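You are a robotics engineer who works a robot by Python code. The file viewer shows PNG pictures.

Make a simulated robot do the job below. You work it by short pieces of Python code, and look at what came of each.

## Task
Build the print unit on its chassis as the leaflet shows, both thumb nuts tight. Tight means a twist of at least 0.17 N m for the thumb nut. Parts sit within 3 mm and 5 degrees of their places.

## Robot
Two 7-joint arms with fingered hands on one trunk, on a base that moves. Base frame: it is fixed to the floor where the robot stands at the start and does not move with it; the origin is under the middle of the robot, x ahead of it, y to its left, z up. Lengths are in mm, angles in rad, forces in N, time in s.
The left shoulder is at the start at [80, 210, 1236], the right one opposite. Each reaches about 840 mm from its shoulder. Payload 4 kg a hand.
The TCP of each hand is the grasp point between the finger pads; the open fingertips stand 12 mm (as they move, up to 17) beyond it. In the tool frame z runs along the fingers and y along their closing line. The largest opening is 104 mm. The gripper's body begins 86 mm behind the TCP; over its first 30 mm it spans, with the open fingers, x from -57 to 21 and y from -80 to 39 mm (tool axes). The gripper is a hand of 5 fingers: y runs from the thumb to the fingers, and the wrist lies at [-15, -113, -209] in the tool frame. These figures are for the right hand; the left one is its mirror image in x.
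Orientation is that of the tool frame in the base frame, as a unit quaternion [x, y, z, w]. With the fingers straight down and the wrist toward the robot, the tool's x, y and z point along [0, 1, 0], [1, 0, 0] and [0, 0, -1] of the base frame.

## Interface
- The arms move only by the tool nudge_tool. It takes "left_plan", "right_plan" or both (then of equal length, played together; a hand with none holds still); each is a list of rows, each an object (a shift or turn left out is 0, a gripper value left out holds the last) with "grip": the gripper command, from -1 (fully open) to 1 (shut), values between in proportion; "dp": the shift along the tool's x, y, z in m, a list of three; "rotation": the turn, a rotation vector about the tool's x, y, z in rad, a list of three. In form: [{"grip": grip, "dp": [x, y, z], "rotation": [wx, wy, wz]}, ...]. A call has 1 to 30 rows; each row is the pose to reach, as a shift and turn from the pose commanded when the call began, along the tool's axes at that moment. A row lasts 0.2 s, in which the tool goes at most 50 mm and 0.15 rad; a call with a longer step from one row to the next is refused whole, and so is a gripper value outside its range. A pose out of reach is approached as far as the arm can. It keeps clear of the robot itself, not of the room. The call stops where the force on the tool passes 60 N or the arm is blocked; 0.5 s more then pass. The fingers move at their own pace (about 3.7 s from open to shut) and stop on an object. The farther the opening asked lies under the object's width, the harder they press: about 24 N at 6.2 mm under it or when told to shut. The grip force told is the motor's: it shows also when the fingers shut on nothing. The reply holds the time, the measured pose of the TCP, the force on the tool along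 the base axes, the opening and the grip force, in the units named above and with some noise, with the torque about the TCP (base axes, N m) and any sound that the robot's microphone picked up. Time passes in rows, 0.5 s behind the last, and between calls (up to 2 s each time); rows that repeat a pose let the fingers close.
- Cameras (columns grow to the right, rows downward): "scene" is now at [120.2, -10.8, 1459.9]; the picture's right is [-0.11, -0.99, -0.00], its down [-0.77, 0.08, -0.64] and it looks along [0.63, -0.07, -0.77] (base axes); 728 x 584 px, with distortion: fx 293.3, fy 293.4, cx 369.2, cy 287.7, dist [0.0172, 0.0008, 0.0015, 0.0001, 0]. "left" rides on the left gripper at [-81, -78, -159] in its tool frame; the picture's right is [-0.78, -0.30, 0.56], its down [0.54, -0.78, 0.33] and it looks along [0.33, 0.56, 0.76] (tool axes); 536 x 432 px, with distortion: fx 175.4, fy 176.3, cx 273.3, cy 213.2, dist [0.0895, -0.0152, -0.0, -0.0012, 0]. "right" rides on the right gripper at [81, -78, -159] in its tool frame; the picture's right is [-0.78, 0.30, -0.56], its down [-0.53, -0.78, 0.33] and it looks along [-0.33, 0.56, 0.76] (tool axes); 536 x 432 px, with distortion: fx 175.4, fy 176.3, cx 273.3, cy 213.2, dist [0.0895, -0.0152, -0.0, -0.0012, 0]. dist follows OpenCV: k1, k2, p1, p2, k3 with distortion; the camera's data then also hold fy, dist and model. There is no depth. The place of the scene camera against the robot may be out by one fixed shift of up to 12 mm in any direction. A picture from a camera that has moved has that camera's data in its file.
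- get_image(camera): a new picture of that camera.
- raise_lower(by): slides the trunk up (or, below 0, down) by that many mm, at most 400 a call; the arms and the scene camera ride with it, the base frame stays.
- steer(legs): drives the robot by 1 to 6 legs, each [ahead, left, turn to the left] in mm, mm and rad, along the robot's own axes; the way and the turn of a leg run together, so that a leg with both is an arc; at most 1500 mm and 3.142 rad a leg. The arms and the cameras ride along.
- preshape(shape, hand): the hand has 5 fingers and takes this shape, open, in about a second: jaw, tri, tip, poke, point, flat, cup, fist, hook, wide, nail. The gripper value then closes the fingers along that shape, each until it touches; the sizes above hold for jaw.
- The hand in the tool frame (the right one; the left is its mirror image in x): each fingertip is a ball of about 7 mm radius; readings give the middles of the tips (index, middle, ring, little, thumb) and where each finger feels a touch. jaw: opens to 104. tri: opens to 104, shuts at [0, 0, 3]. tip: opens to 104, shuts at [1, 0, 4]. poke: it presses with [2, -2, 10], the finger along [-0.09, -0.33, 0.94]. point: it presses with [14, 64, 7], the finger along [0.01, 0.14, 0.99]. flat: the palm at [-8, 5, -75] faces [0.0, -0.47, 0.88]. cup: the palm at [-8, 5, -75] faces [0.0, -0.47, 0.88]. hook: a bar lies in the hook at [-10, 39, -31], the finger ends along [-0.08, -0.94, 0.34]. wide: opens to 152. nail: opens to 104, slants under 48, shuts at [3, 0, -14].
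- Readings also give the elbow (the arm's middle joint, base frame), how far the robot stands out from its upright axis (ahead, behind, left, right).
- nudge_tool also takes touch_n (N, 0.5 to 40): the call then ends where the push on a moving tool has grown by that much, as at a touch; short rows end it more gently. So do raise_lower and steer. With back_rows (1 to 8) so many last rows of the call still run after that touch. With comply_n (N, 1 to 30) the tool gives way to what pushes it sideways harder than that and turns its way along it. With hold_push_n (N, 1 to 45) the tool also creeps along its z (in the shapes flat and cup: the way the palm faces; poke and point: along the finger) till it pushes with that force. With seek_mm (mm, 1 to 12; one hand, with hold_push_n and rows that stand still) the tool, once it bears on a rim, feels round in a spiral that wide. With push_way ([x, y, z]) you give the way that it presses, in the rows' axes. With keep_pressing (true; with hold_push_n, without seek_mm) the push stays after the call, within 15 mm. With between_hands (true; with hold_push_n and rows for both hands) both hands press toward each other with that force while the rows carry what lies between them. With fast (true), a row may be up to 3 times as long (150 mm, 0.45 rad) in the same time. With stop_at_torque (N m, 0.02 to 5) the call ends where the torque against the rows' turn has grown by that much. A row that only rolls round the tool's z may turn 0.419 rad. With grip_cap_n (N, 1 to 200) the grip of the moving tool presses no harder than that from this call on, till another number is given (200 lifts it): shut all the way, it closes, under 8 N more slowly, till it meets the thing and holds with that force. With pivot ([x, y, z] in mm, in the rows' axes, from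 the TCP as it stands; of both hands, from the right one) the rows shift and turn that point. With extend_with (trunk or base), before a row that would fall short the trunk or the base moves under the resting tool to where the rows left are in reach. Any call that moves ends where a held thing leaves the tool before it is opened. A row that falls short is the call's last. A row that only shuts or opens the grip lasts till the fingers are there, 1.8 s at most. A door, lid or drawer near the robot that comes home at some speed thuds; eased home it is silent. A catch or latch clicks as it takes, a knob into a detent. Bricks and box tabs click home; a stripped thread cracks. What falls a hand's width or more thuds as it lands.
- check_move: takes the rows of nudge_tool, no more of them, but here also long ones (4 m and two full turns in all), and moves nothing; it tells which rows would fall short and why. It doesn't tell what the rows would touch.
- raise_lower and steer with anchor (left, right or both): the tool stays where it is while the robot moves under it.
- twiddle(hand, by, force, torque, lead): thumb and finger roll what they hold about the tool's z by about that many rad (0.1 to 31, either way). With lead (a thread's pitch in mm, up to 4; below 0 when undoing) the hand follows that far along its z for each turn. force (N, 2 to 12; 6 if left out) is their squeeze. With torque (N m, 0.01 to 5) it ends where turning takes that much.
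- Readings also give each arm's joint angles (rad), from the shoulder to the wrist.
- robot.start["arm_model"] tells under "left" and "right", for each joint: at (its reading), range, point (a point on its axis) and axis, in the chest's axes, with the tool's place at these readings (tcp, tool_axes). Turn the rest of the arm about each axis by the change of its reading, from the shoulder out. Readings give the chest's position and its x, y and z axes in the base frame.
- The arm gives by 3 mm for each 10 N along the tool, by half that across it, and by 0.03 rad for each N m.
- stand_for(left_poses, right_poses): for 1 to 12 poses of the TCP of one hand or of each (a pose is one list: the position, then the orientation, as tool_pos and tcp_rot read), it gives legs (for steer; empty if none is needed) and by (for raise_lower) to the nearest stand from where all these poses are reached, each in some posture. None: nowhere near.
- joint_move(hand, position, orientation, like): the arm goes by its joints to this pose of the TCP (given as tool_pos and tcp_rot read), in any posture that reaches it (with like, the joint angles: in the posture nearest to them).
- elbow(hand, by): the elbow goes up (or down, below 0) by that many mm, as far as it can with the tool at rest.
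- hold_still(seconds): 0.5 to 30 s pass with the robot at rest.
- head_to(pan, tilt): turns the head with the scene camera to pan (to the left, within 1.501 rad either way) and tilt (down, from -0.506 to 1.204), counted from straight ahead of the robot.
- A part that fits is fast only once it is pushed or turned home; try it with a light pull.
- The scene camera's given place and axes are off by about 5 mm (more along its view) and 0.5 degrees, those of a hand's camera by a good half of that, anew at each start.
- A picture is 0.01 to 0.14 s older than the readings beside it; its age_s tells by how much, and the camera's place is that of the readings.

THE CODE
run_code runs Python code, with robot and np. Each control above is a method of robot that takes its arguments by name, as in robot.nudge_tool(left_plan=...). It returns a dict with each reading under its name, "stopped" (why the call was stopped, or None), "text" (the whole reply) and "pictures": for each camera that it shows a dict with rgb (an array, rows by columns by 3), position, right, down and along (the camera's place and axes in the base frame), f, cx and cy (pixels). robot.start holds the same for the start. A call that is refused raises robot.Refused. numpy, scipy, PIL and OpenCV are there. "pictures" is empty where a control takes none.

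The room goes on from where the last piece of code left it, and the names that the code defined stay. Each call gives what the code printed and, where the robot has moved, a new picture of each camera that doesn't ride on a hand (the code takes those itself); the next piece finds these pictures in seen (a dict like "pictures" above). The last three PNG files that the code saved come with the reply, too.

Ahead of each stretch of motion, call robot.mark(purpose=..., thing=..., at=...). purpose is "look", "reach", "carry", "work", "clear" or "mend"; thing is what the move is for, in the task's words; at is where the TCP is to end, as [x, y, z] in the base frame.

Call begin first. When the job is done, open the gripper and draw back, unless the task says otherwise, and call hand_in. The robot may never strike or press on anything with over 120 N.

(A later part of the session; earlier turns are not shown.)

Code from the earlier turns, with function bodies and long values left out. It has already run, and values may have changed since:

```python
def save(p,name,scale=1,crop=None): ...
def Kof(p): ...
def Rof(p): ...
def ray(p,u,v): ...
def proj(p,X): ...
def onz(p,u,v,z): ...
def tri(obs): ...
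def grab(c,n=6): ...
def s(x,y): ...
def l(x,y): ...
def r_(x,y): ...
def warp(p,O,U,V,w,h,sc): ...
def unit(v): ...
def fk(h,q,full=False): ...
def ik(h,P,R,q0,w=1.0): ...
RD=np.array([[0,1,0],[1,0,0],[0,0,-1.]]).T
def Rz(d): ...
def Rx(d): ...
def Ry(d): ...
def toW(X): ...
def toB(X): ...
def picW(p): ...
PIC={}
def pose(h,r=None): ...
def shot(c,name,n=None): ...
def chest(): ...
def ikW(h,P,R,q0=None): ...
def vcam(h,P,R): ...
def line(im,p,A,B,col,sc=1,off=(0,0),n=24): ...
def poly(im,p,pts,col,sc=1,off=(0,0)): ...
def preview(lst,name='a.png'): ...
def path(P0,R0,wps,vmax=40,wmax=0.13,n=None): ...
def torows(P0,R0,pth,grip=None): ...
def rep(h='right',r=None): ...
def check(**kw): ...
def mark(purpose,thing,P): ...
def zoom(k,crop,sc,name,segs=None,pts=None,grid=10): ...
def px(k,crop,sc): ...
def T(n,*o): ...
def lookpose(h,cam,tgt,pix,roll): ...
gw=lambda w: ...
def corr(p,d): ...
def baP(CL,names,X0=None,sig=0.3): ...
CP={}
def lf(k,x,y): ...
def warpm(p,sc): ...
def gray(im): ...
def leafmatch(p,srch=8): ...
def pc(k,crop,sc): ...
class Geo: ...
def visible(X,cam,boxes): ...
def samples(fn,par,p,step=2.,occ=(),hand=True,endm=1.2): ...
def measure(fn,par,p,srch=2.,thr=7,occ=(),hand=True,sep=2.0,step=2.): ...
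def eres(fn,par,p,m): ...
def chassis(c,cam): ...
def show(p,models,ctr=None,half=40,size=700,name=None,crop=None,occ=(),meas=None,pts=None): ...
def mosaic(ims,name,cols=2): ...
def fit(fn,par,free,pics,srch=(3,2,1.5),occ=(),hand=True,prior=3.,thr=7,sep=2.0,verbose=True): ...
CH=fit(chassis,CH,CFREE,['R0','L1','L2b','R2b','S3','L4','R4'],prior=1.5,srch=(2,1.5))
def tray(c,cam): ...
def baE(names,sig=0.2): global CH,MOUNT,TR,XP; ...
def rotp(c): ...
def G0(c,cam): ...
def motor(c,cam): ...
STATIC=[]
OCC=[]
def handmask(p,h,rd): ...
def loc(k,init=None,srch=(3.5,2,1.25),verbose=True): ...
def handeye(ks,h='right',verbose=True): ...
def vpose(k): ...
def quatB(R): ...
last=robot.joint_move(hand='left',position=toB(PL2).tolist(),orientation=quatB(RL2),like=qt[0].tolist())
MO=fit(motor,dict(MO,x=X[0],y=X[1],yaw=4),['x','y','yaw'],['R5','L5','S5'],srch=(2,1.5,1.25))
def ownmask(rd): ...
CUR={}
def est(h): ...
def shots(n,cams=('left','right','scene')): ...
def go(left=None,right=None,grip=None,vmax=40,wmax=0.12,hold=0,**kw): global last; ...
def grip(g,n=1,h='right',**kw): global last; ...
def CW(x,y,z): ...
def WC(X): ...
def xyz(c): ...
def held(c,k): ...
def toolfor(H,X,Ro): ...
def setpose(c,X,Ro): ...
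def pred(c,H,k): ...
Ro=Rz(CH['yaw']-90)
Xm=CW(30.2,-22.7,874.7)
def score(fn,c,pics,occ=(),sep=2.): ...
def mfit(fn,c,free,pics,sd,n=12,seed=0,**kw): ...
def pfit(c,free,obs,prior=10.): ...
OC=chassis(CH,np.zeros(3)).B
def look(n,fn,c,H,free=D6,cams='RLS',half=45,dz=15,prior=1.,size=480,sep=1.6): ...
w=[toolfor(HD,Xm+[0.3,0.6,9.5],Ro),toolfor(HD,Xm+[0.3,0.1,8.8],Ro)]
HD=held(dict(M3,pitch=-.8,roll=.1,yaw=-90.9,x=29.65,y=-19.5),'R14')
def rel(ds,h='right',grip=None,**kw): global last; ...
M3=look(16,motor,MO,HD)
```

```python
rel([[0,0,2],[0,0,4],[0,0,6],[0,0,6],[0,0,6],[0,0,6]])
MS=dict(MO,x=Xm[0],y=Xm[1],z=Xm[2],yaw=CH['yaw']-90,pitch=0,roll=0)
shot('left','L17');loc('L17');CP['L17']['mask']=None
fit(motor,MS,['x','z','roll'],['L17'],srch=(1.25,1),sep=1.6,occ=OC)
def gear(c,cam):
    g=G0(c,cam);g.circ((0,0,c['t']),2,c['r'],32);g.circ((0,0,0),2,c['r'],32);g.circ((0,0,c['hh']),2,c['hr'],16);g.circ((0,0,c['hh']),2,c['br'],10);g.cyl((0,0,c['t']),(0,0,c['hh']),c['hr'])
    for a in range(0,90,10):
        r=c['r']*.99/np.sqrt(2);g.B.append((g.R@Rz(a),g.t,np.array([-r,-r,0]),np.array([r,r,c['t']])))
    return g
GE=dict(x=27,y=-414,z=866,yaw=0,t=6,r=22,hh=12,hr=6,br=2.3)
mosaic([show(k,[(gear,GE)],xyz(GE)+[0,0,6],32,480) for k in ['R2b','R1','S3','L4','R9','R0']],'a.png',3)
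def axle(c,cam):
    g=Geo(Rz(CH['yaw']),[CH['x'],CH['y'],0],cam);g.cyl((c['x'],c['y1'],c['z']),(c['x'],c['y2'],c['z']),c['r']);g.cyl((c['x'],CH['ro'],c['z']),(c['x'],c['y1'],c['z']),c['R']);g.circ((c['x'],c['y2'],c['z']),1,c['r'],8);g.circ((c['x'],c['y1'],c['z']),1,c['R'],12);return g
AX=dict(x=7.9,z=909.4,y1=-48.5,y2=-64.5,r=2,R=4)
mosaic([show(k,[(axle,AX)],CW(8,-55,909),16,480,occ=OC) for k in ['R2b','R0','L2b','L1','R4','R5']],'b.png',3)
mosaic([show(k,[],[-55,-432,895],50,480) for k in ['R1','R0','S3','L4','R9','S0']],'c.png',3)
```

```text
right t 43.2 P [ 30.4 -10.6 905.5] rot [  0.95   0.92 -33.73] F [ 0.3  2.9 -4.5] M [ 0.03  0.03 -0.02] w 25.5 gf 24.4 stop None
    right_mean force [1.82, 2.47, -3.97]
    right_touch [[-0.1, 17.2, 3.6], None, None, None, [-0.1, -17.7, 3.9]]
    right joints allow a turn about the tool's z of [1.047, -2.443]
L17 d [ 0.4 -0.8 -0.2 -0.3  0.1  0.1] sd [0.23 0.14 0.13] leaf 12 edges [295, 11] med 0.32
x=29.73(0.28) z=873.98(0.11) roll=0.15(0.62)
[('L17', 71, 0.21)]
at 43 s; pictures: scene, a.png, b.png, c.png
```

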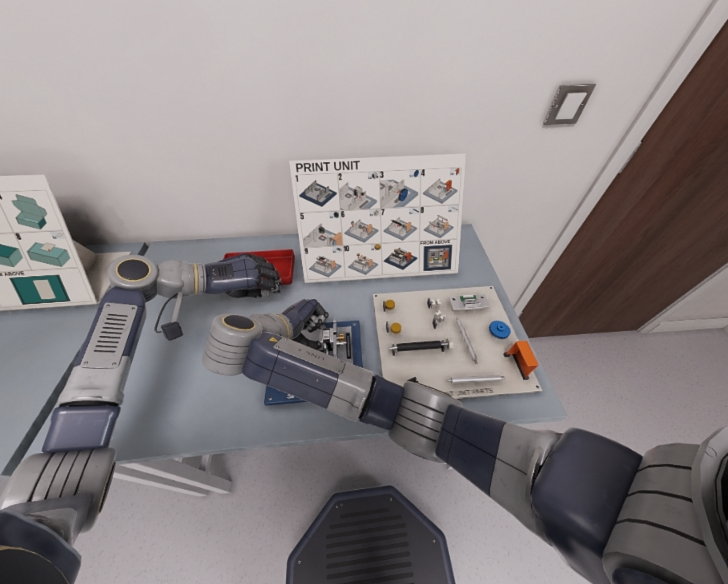

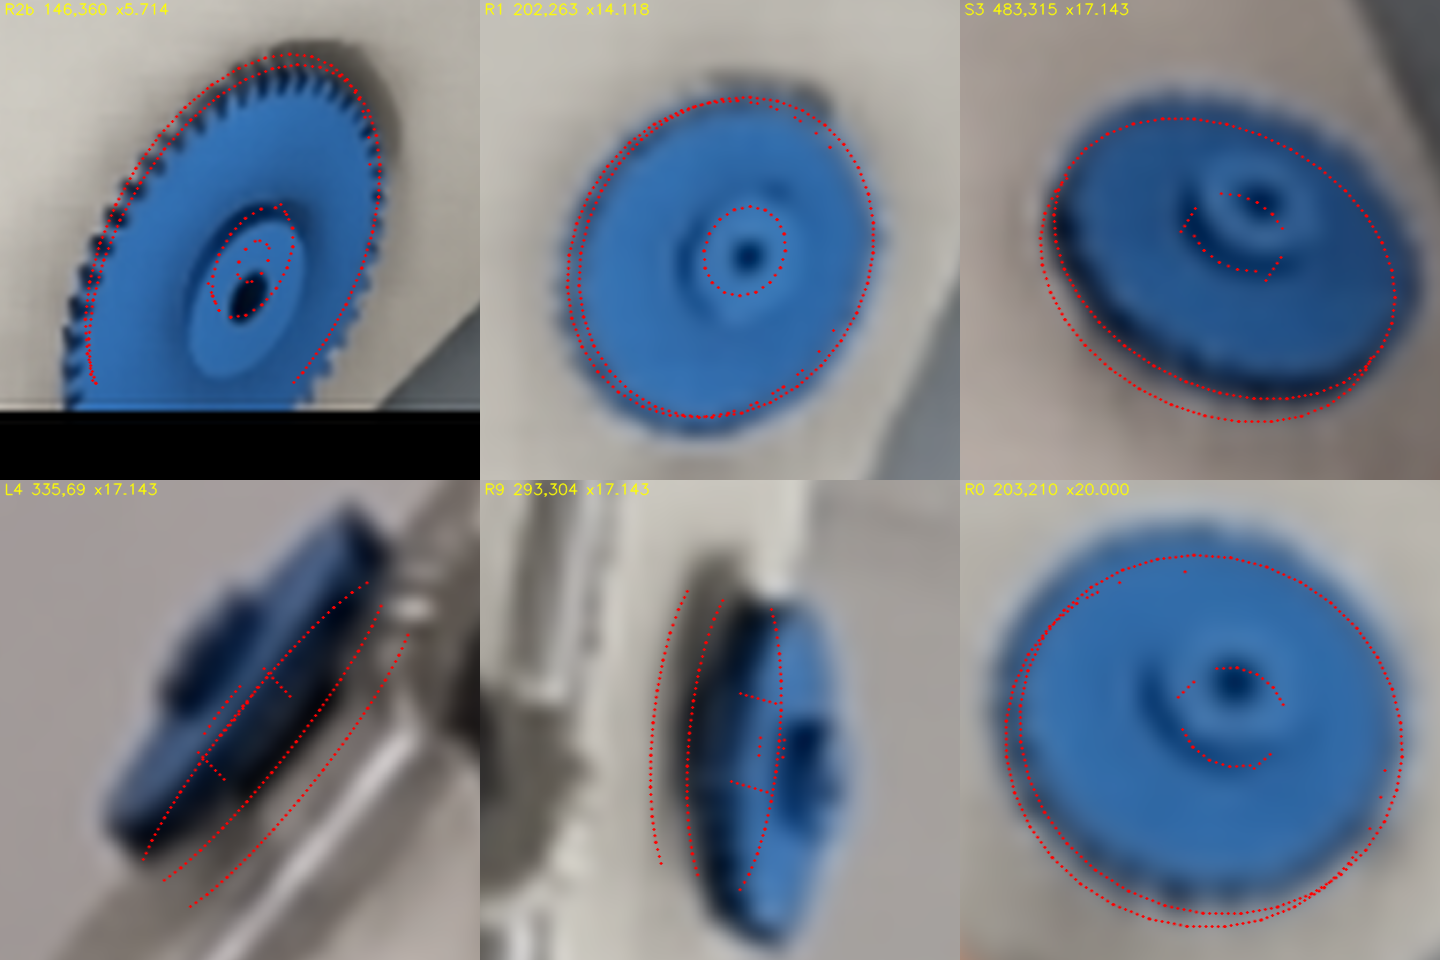

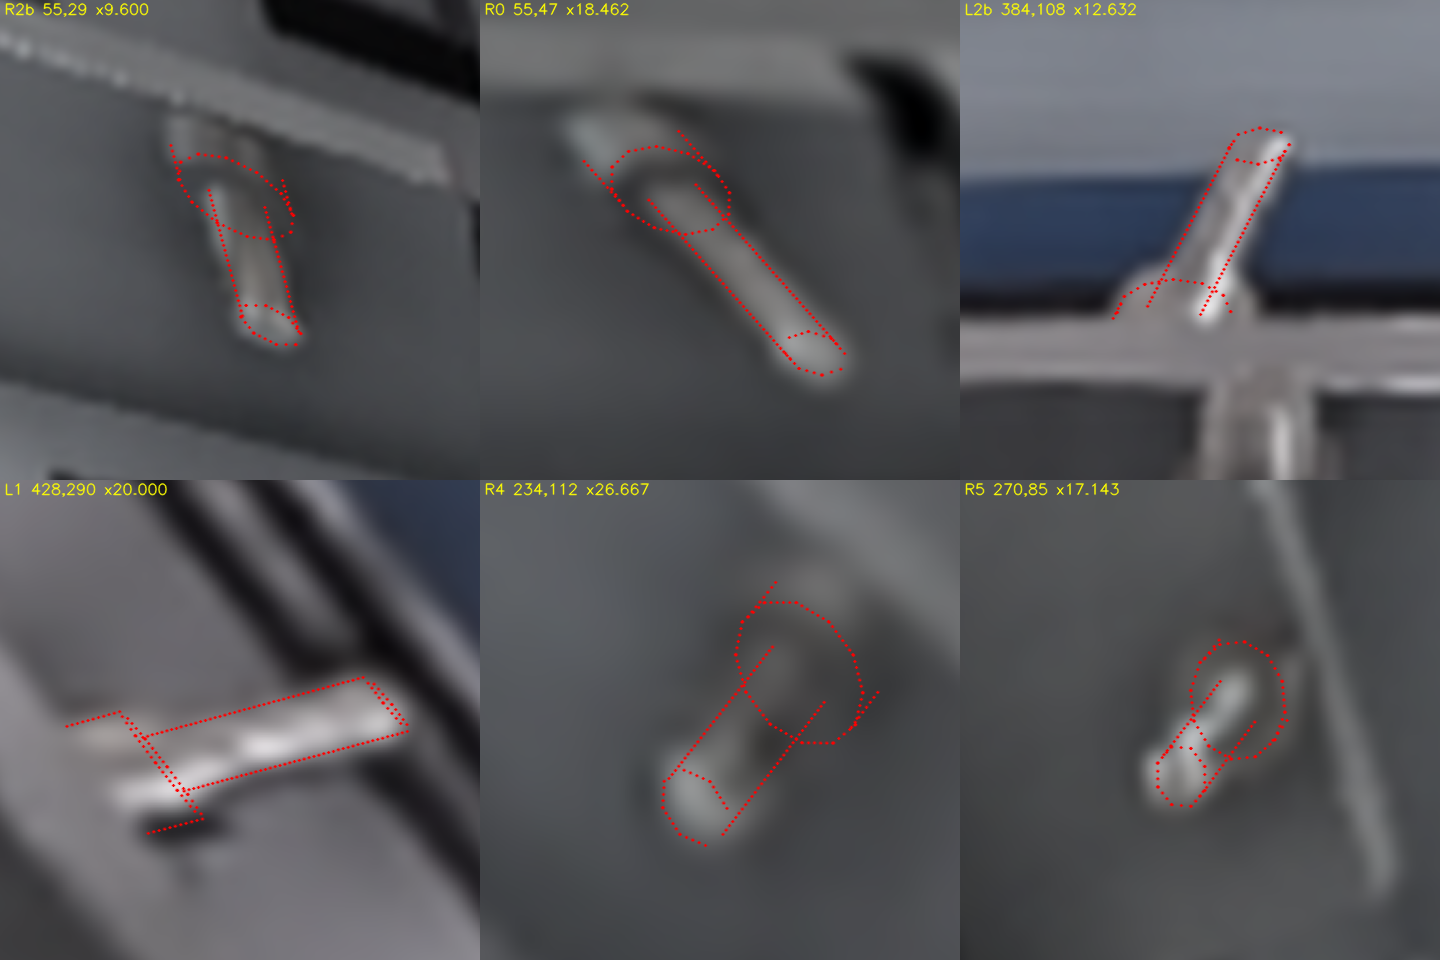

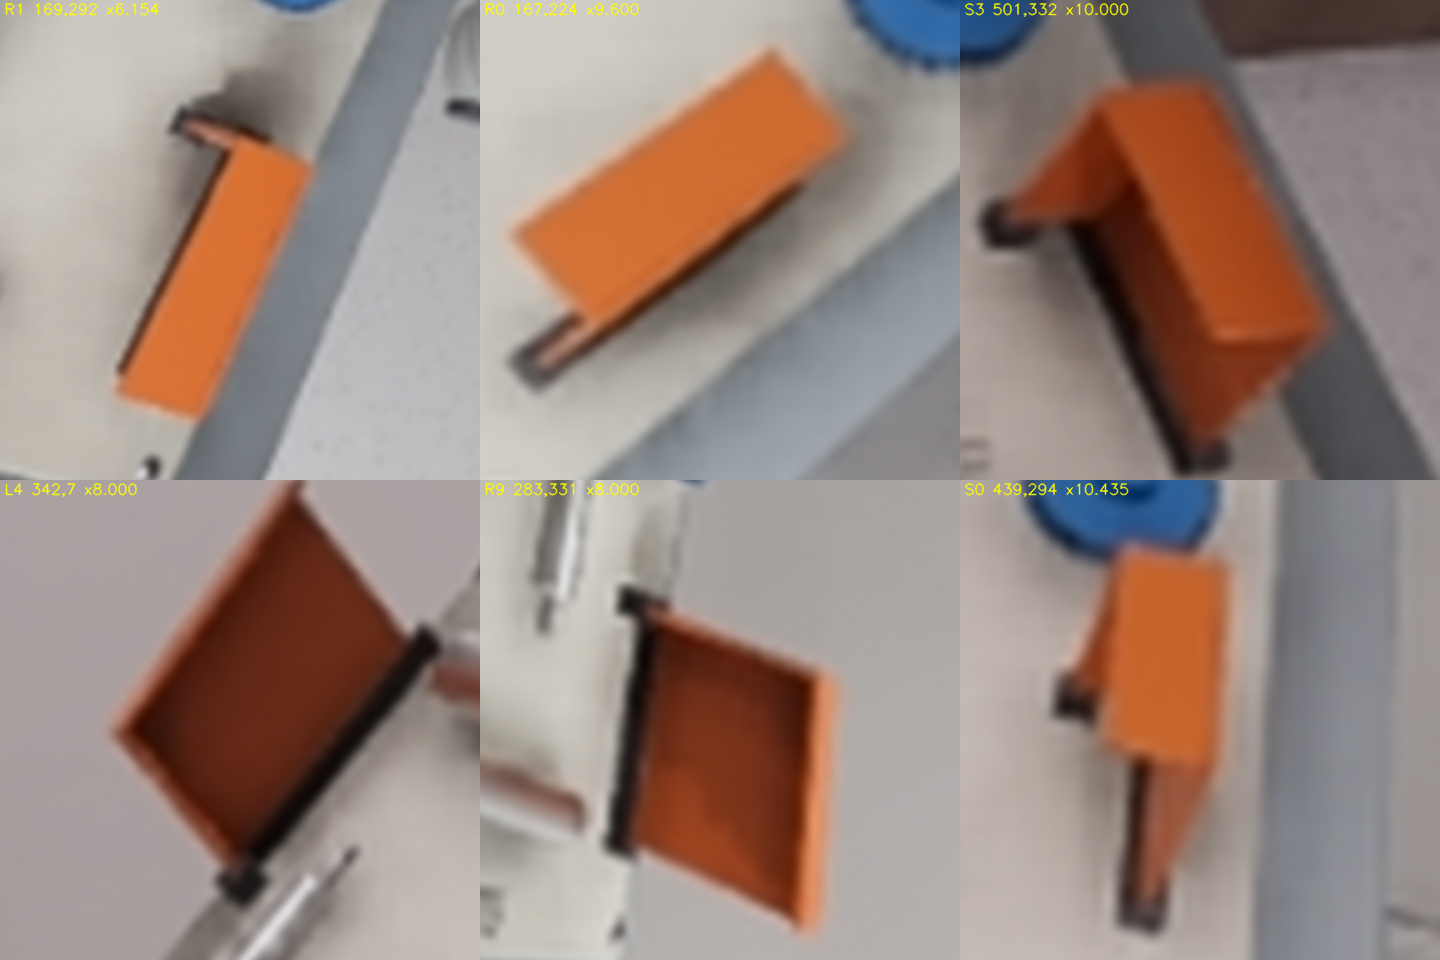

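```python
GE=fit(gear,dict(GE,z=871.5,x=25.5,y=-415,r=23.5,hr=8,hh=11.5),['x','y','z','t','r','hh','hr','br'],['R2b','R1','S3','L4','R9','R0','L5','R10','S0'],prior=1.5,srch=(2,1.25),sep=1.6)
mosaic([show(k,[(gear,GE)],xyz(GE)+[0,0,6],32,480) for k in ['R2b','R1','S3','L4','R9','R15']],'a.png',3)
AX=fit(axle,dict(AX,x=7.3,z=909.8),['x','z','y1','y2','r','R'],['R2b','R0','L2b','L1','R4','R5','S3','R6'],srch=(1.25,1),sep=1.2,occ=OC,prior=1,thr=5)
mosaic([show(k,[(axle,AX)],CW(8,-55,909),16,480,occ=OC) for k in ['R2b','R0','L2b','L1','R4','R5']],'b.png',3)
def cover(c,cam):
    g=G0(c,cam);l=c['l']/2;t=c['t'];h=c['h'];w=c['w']-t/2
    g.box(-l,l,-t/2,w,h-t,h,bot=False,vert=False);g.seg((-l,w,h-t),(l-t,w,h-t));g.seg((-l,w,h-t),(-l,t/2,h-t));g.occ(-l,l,-t/2,t/2,0,h);g.occ(l-t,l,0,w,c['z1'],h)
    z0=c['z0']
    for x,y in((-l,-t/2),(-l,t/2),(l,-t/2)): g.seg((x,y,z0),(x,y,h))
    for x,y in((l,w),(l-t,w)): g.seg((x,y,max(z0,c['z1'])),(x,y,h))
    if z0==0: g.rect(-l,l,-t/2,t/2,0);g.rect(l-t,l,t/2,w,c['z1'])
    return g
a_=pc('R1',(169,292),6.154);b_=pc('R0',(167,224),9.6);c_=pc('S3',(501,332),10);d_=pc('L4',(342,7),8);e_=pc('R9',(283,331),8)
X1=T('far left',a_(236,142),b_(292,48),c_(142,90),d_(108,252),e_(342,192));X2=T('far right',a_(315,168),b_(370,133),c_(250,80));X3=T('near left',a_(115,392),b_(30,235),c_(250,335));X4=T('near right',a_(200,421),b_(112,327),c_(368,322))
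T('foot',a_(180,125),c_(45,218),d_(240,392),e_(163,124))
CV=dict(x=-58,y=-430,z=866,yaw=0,l=54,t=2.5,h=64,w=22,z0=10,z1=9)
```

```text
x=24.49(0.07) y=-411.96(0.12) z=874.72(0.24) t=7.47(0.26) r=22.43(0.09) hh=15.18(0.32) hr=7.89(0.08) br=2.56(0.09)
[('R2b', 68, 0.2), ('R1', 41, 0.22), ('S3', 58, 0.21), ('L4', 32, 0.15), ('R9', 31, 0.16), ('R0', 38, 0.22), ('L5', 31, 0.1), ('R10', 29, 0.18), ('S0', 47, 0.21)]
x=7.66(0.08) z=909.84(0.22) y1=-49.93(0.21) y2=-64.83(0.37) r=2.17(0.07) R=4.18(0.18)
[('R2b', 26, 0.18), ('R0', 22, 0.16), ('L2b', 22, 0.22), ('L1', 21, 0.29), ('R4', 16, 0.23), ('R5', 16, 0.23), ('S3', 8, 0.18), ('R6', 19, 0.13)]
far left [ -34.  -405.5  929.6] [[0.8, -0.7], [-0.2, -0.2], [-0.0, -0.1], [0.8, -0.3], [0.4, 0.2]]
far right [ -34.  -428.3  929.8] [[-0.1, -0.1], [-0.1, 0.1], [0.1, -0.1]]
near left [ -86.7 -405.8  927. ] [[0.2, -0.3], [-0.1, -0.3], [0.3, 0.3]]
near right [ -87.4 -427.4  929.9] [[-0.1, 0.1], [0.3, -0.3], [0.2, 0.3]]
foot [ -34.9 -403.8  875. ] [[0.6, -0.3], [-0.4, 0.2], [0.2, 0.2], [0.3, 0.5]]
at 43 s; pictures: a.png, b.png
```

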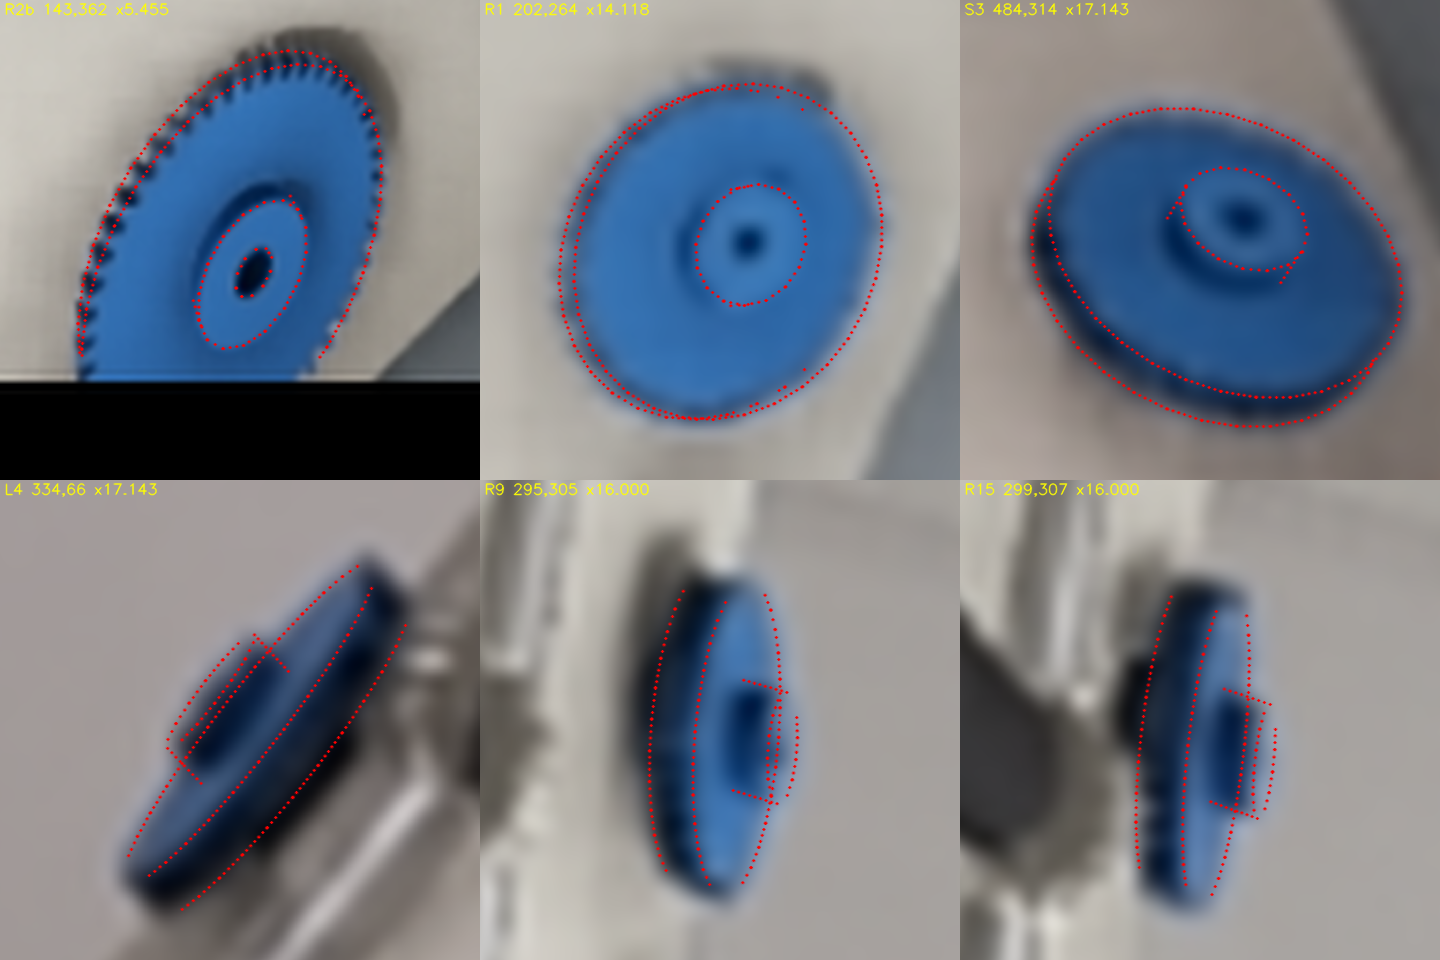

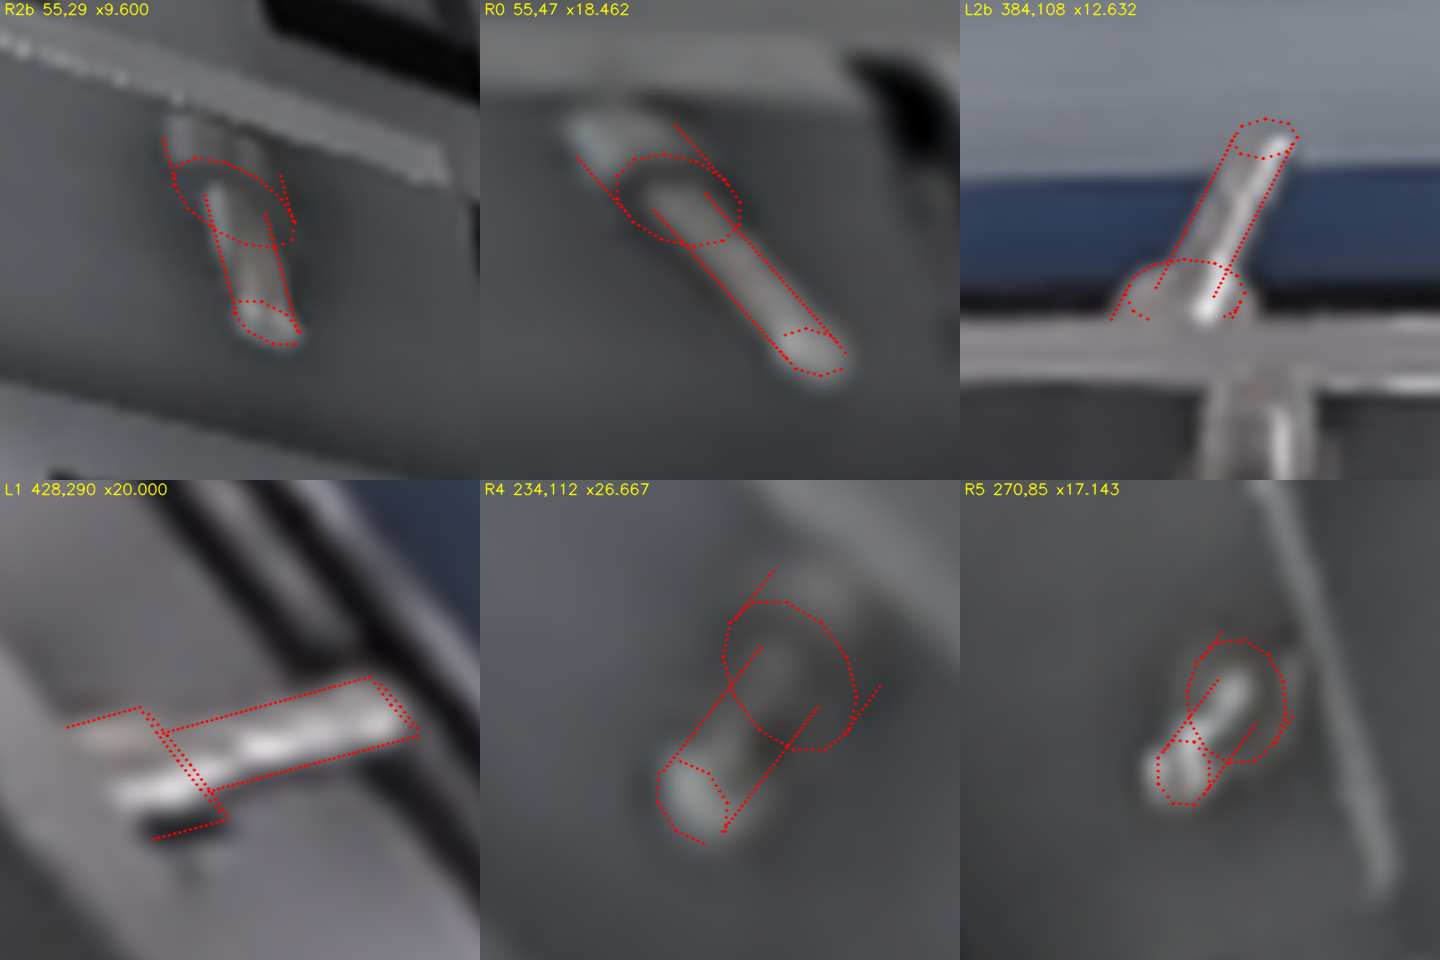

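```python
MS['z']=874.2;STATIC.append((motor,MS))
def updocc():
    global OC;OC=sum([fn(c,np.array([0,0,2000.])).B for fn,c in [(chassis,CH)]+STATIC+OCC],[])
updocc()
CV=fit(cover,dict(CV,x=-60.5,y=-427,l=53,w=22.7,h=63.5),['x','y','yaw','l','h','w'],['R1','R0','S3','L4','R9','S0','R15','L5'],prior=1.5,srch=(1.5,1.25),sep=1.5)
STATIC.append((cover,CV))
GE.update(z=876,t=6,hh=13.5,r=22.7)
PIN=np.array([-.2,-.6,3.5])
P0,R0_=est('right');P0=P0+[0,0,-1.5]
mark('clear','motor',P0+[0,8,55])
rel([[0,0,-1.5]],grip=gw(41))
Rg=Rz(-10)@Rx(-35)@RD;Pg=xyz(GE)+[0,0,3.5]-Rg@PIN
w=[(P0+[1,8,12],R0_),(P0+[2,6,52],R0_)]
go(right=w,vmax=15)
w=[(P0+[2,-60,85],R0_),(Pg+[0,50,85],Rg),(Pg+[0,10,28],Rg)];check(right=w+[(Pg,Rg)])
mark('reach','blue gear',Pg)
go(right=w,vmax=40,grip=gw(56),hold=1);print(toW(last['right_elbow']))
shots(18)
save(PIC['L18'],'l.png',2);save(PIC['R18'],'r.png',2)
```

```text
x=-60.61(0.08) y=-427.37(0.12) yaw=-0.33(0.23) l=53.71(0.14) h=61.77(0.20) w=22.73(0.15)
[('R1', 69, 0.17), ('R0', 46, 0.06), ('S3', 23, 0.12), ('L4', 41, 0.17), ('R9', 25, 0.12), ('S0', 28, 0.24), ('R15', 11, 0.2), ('L5', 21, 0.25)]
right t 43.9 P [ 30.  -11.5 903.9] rot [  0.77   0.87 -33.78] F [-0.2  0.2  0.2] M [-0.01 -0.   -0.01] w 33.7 gf 0.1 stop None
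    right joints allow a turn about the tool's z of [1.047, -2.443]
right t 45.9 P [ 33.8  -5.1 955.9] rot [  0.63   0.75 -33.77] F [ 0.5 -0.4 -0.3] M [ 0.01 -0.01  0.  ] w 42.0 gf 0.0 stop None
    right joints allow a turn about the tool's z of [1.047, -2.443]
every row is in reach
right fingertips at the last pose, as now bent (base frame): [[583.0, -290.0, 878.0], [567.0, -255.0, 926.0], [560.0, -261.0, 941.0], [555.0, -264.0, 953.0], [534.0, -261.0, 879.0]]
right t 49.0 P [  27.7 -407.1  908.5] rot [ -7.69   6.06 -34.81] F [0.4 0.6 0.2] M [-0.03  0.02  0.01] w 54.6 gf 0.1 stop None
    right joints allow a turn about the tool's z of [3.142, -1.222]
[-324.748 -281.026  934.5  ]
L18 d [ 0.  -0.8 -0.3 -0.2  0.7  1.1] sd [0.18 0.1  0.11] leaf 12 edges [402, 58, 64, 9] med 0.29
R18 d [-3.8 -1.2 -2.1 -0.2  8.8  0.3] sd [0.48 0.43 0.43] leaf 0 edges [21, 90] med 0.43
S18 d [-0.2 -0.2  0.4 -0.6 -0.3  0. ] sd [0.59 0.62 0.25] leaf 40 edges [163, 44, 27, 9] med 0.23
vpose [  28.39 -404.13  906.19] [ -7.89   5.92 -35.1 ] minus reading [ 0.68  2.94 -2.31]
at 49 s; pictures: scene, l.png, r.png
```

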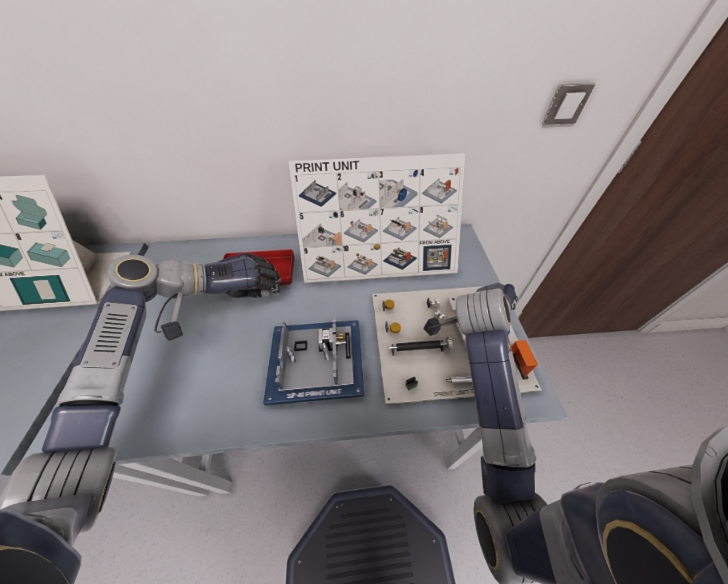

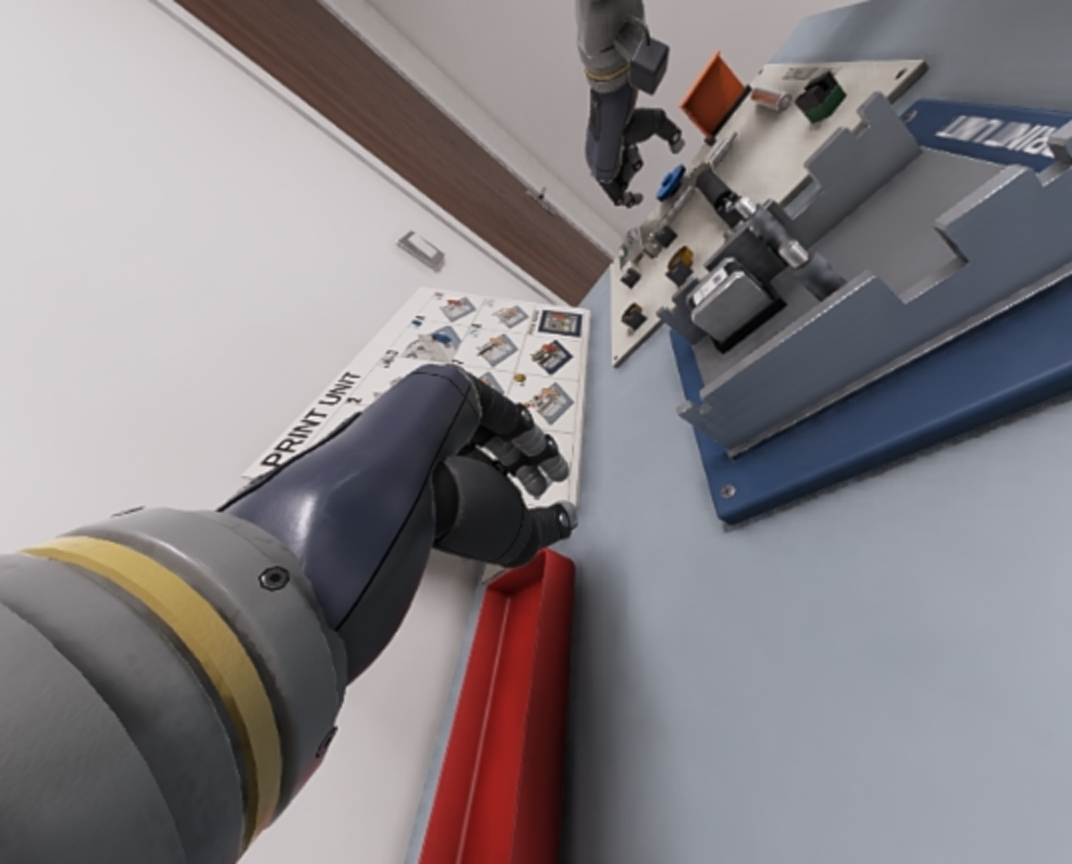

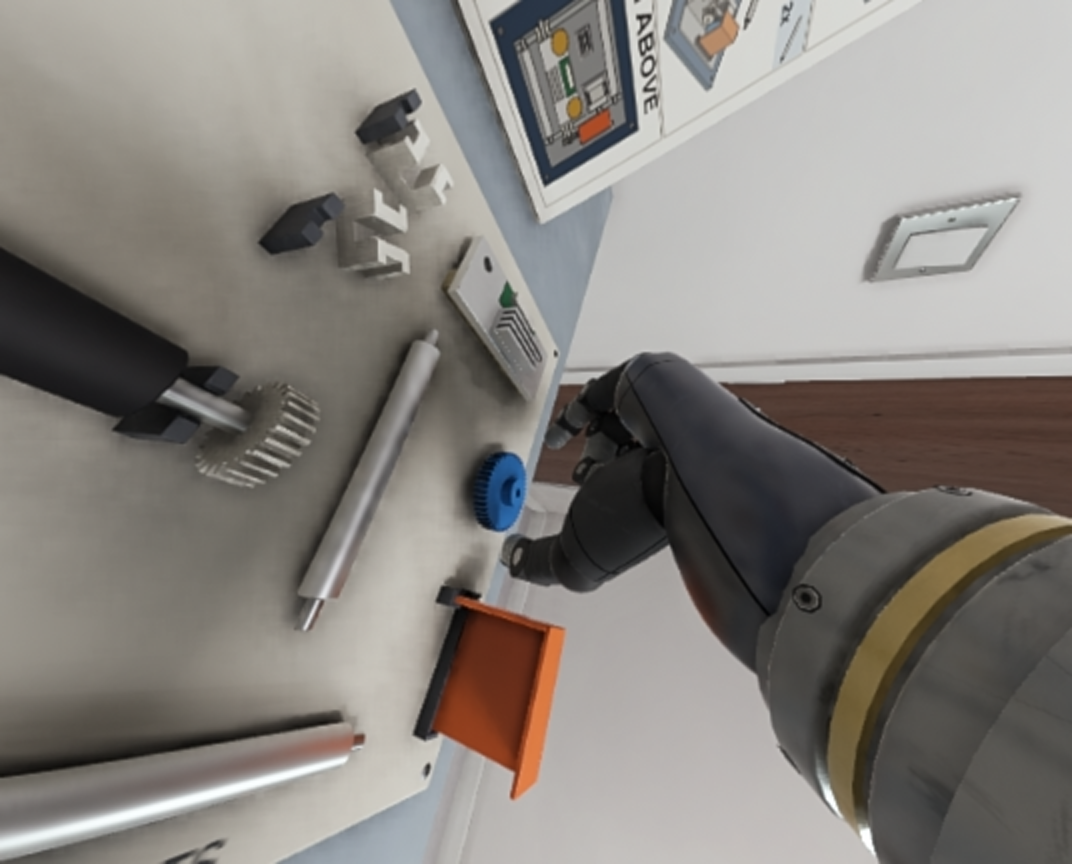

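```python
mosaic([show(k,[],[95,-280,875],40,480) for k in ['R18','R2b','R4','R5','R6','S3']],'a.png',3)
mosaic([show(k,[],[108,-366,880],52,480) for k in ['R18','R2b','R4','R5','R1','S3']],'b.png',3)
mosaic([show(k,[],[-82,-185,878],20,480) for k in ['R5','R4','L4','R9','R6','S3']],'c.png',3)
```

```text
at 49 s; pictures: a.png, b.png, c.png
```

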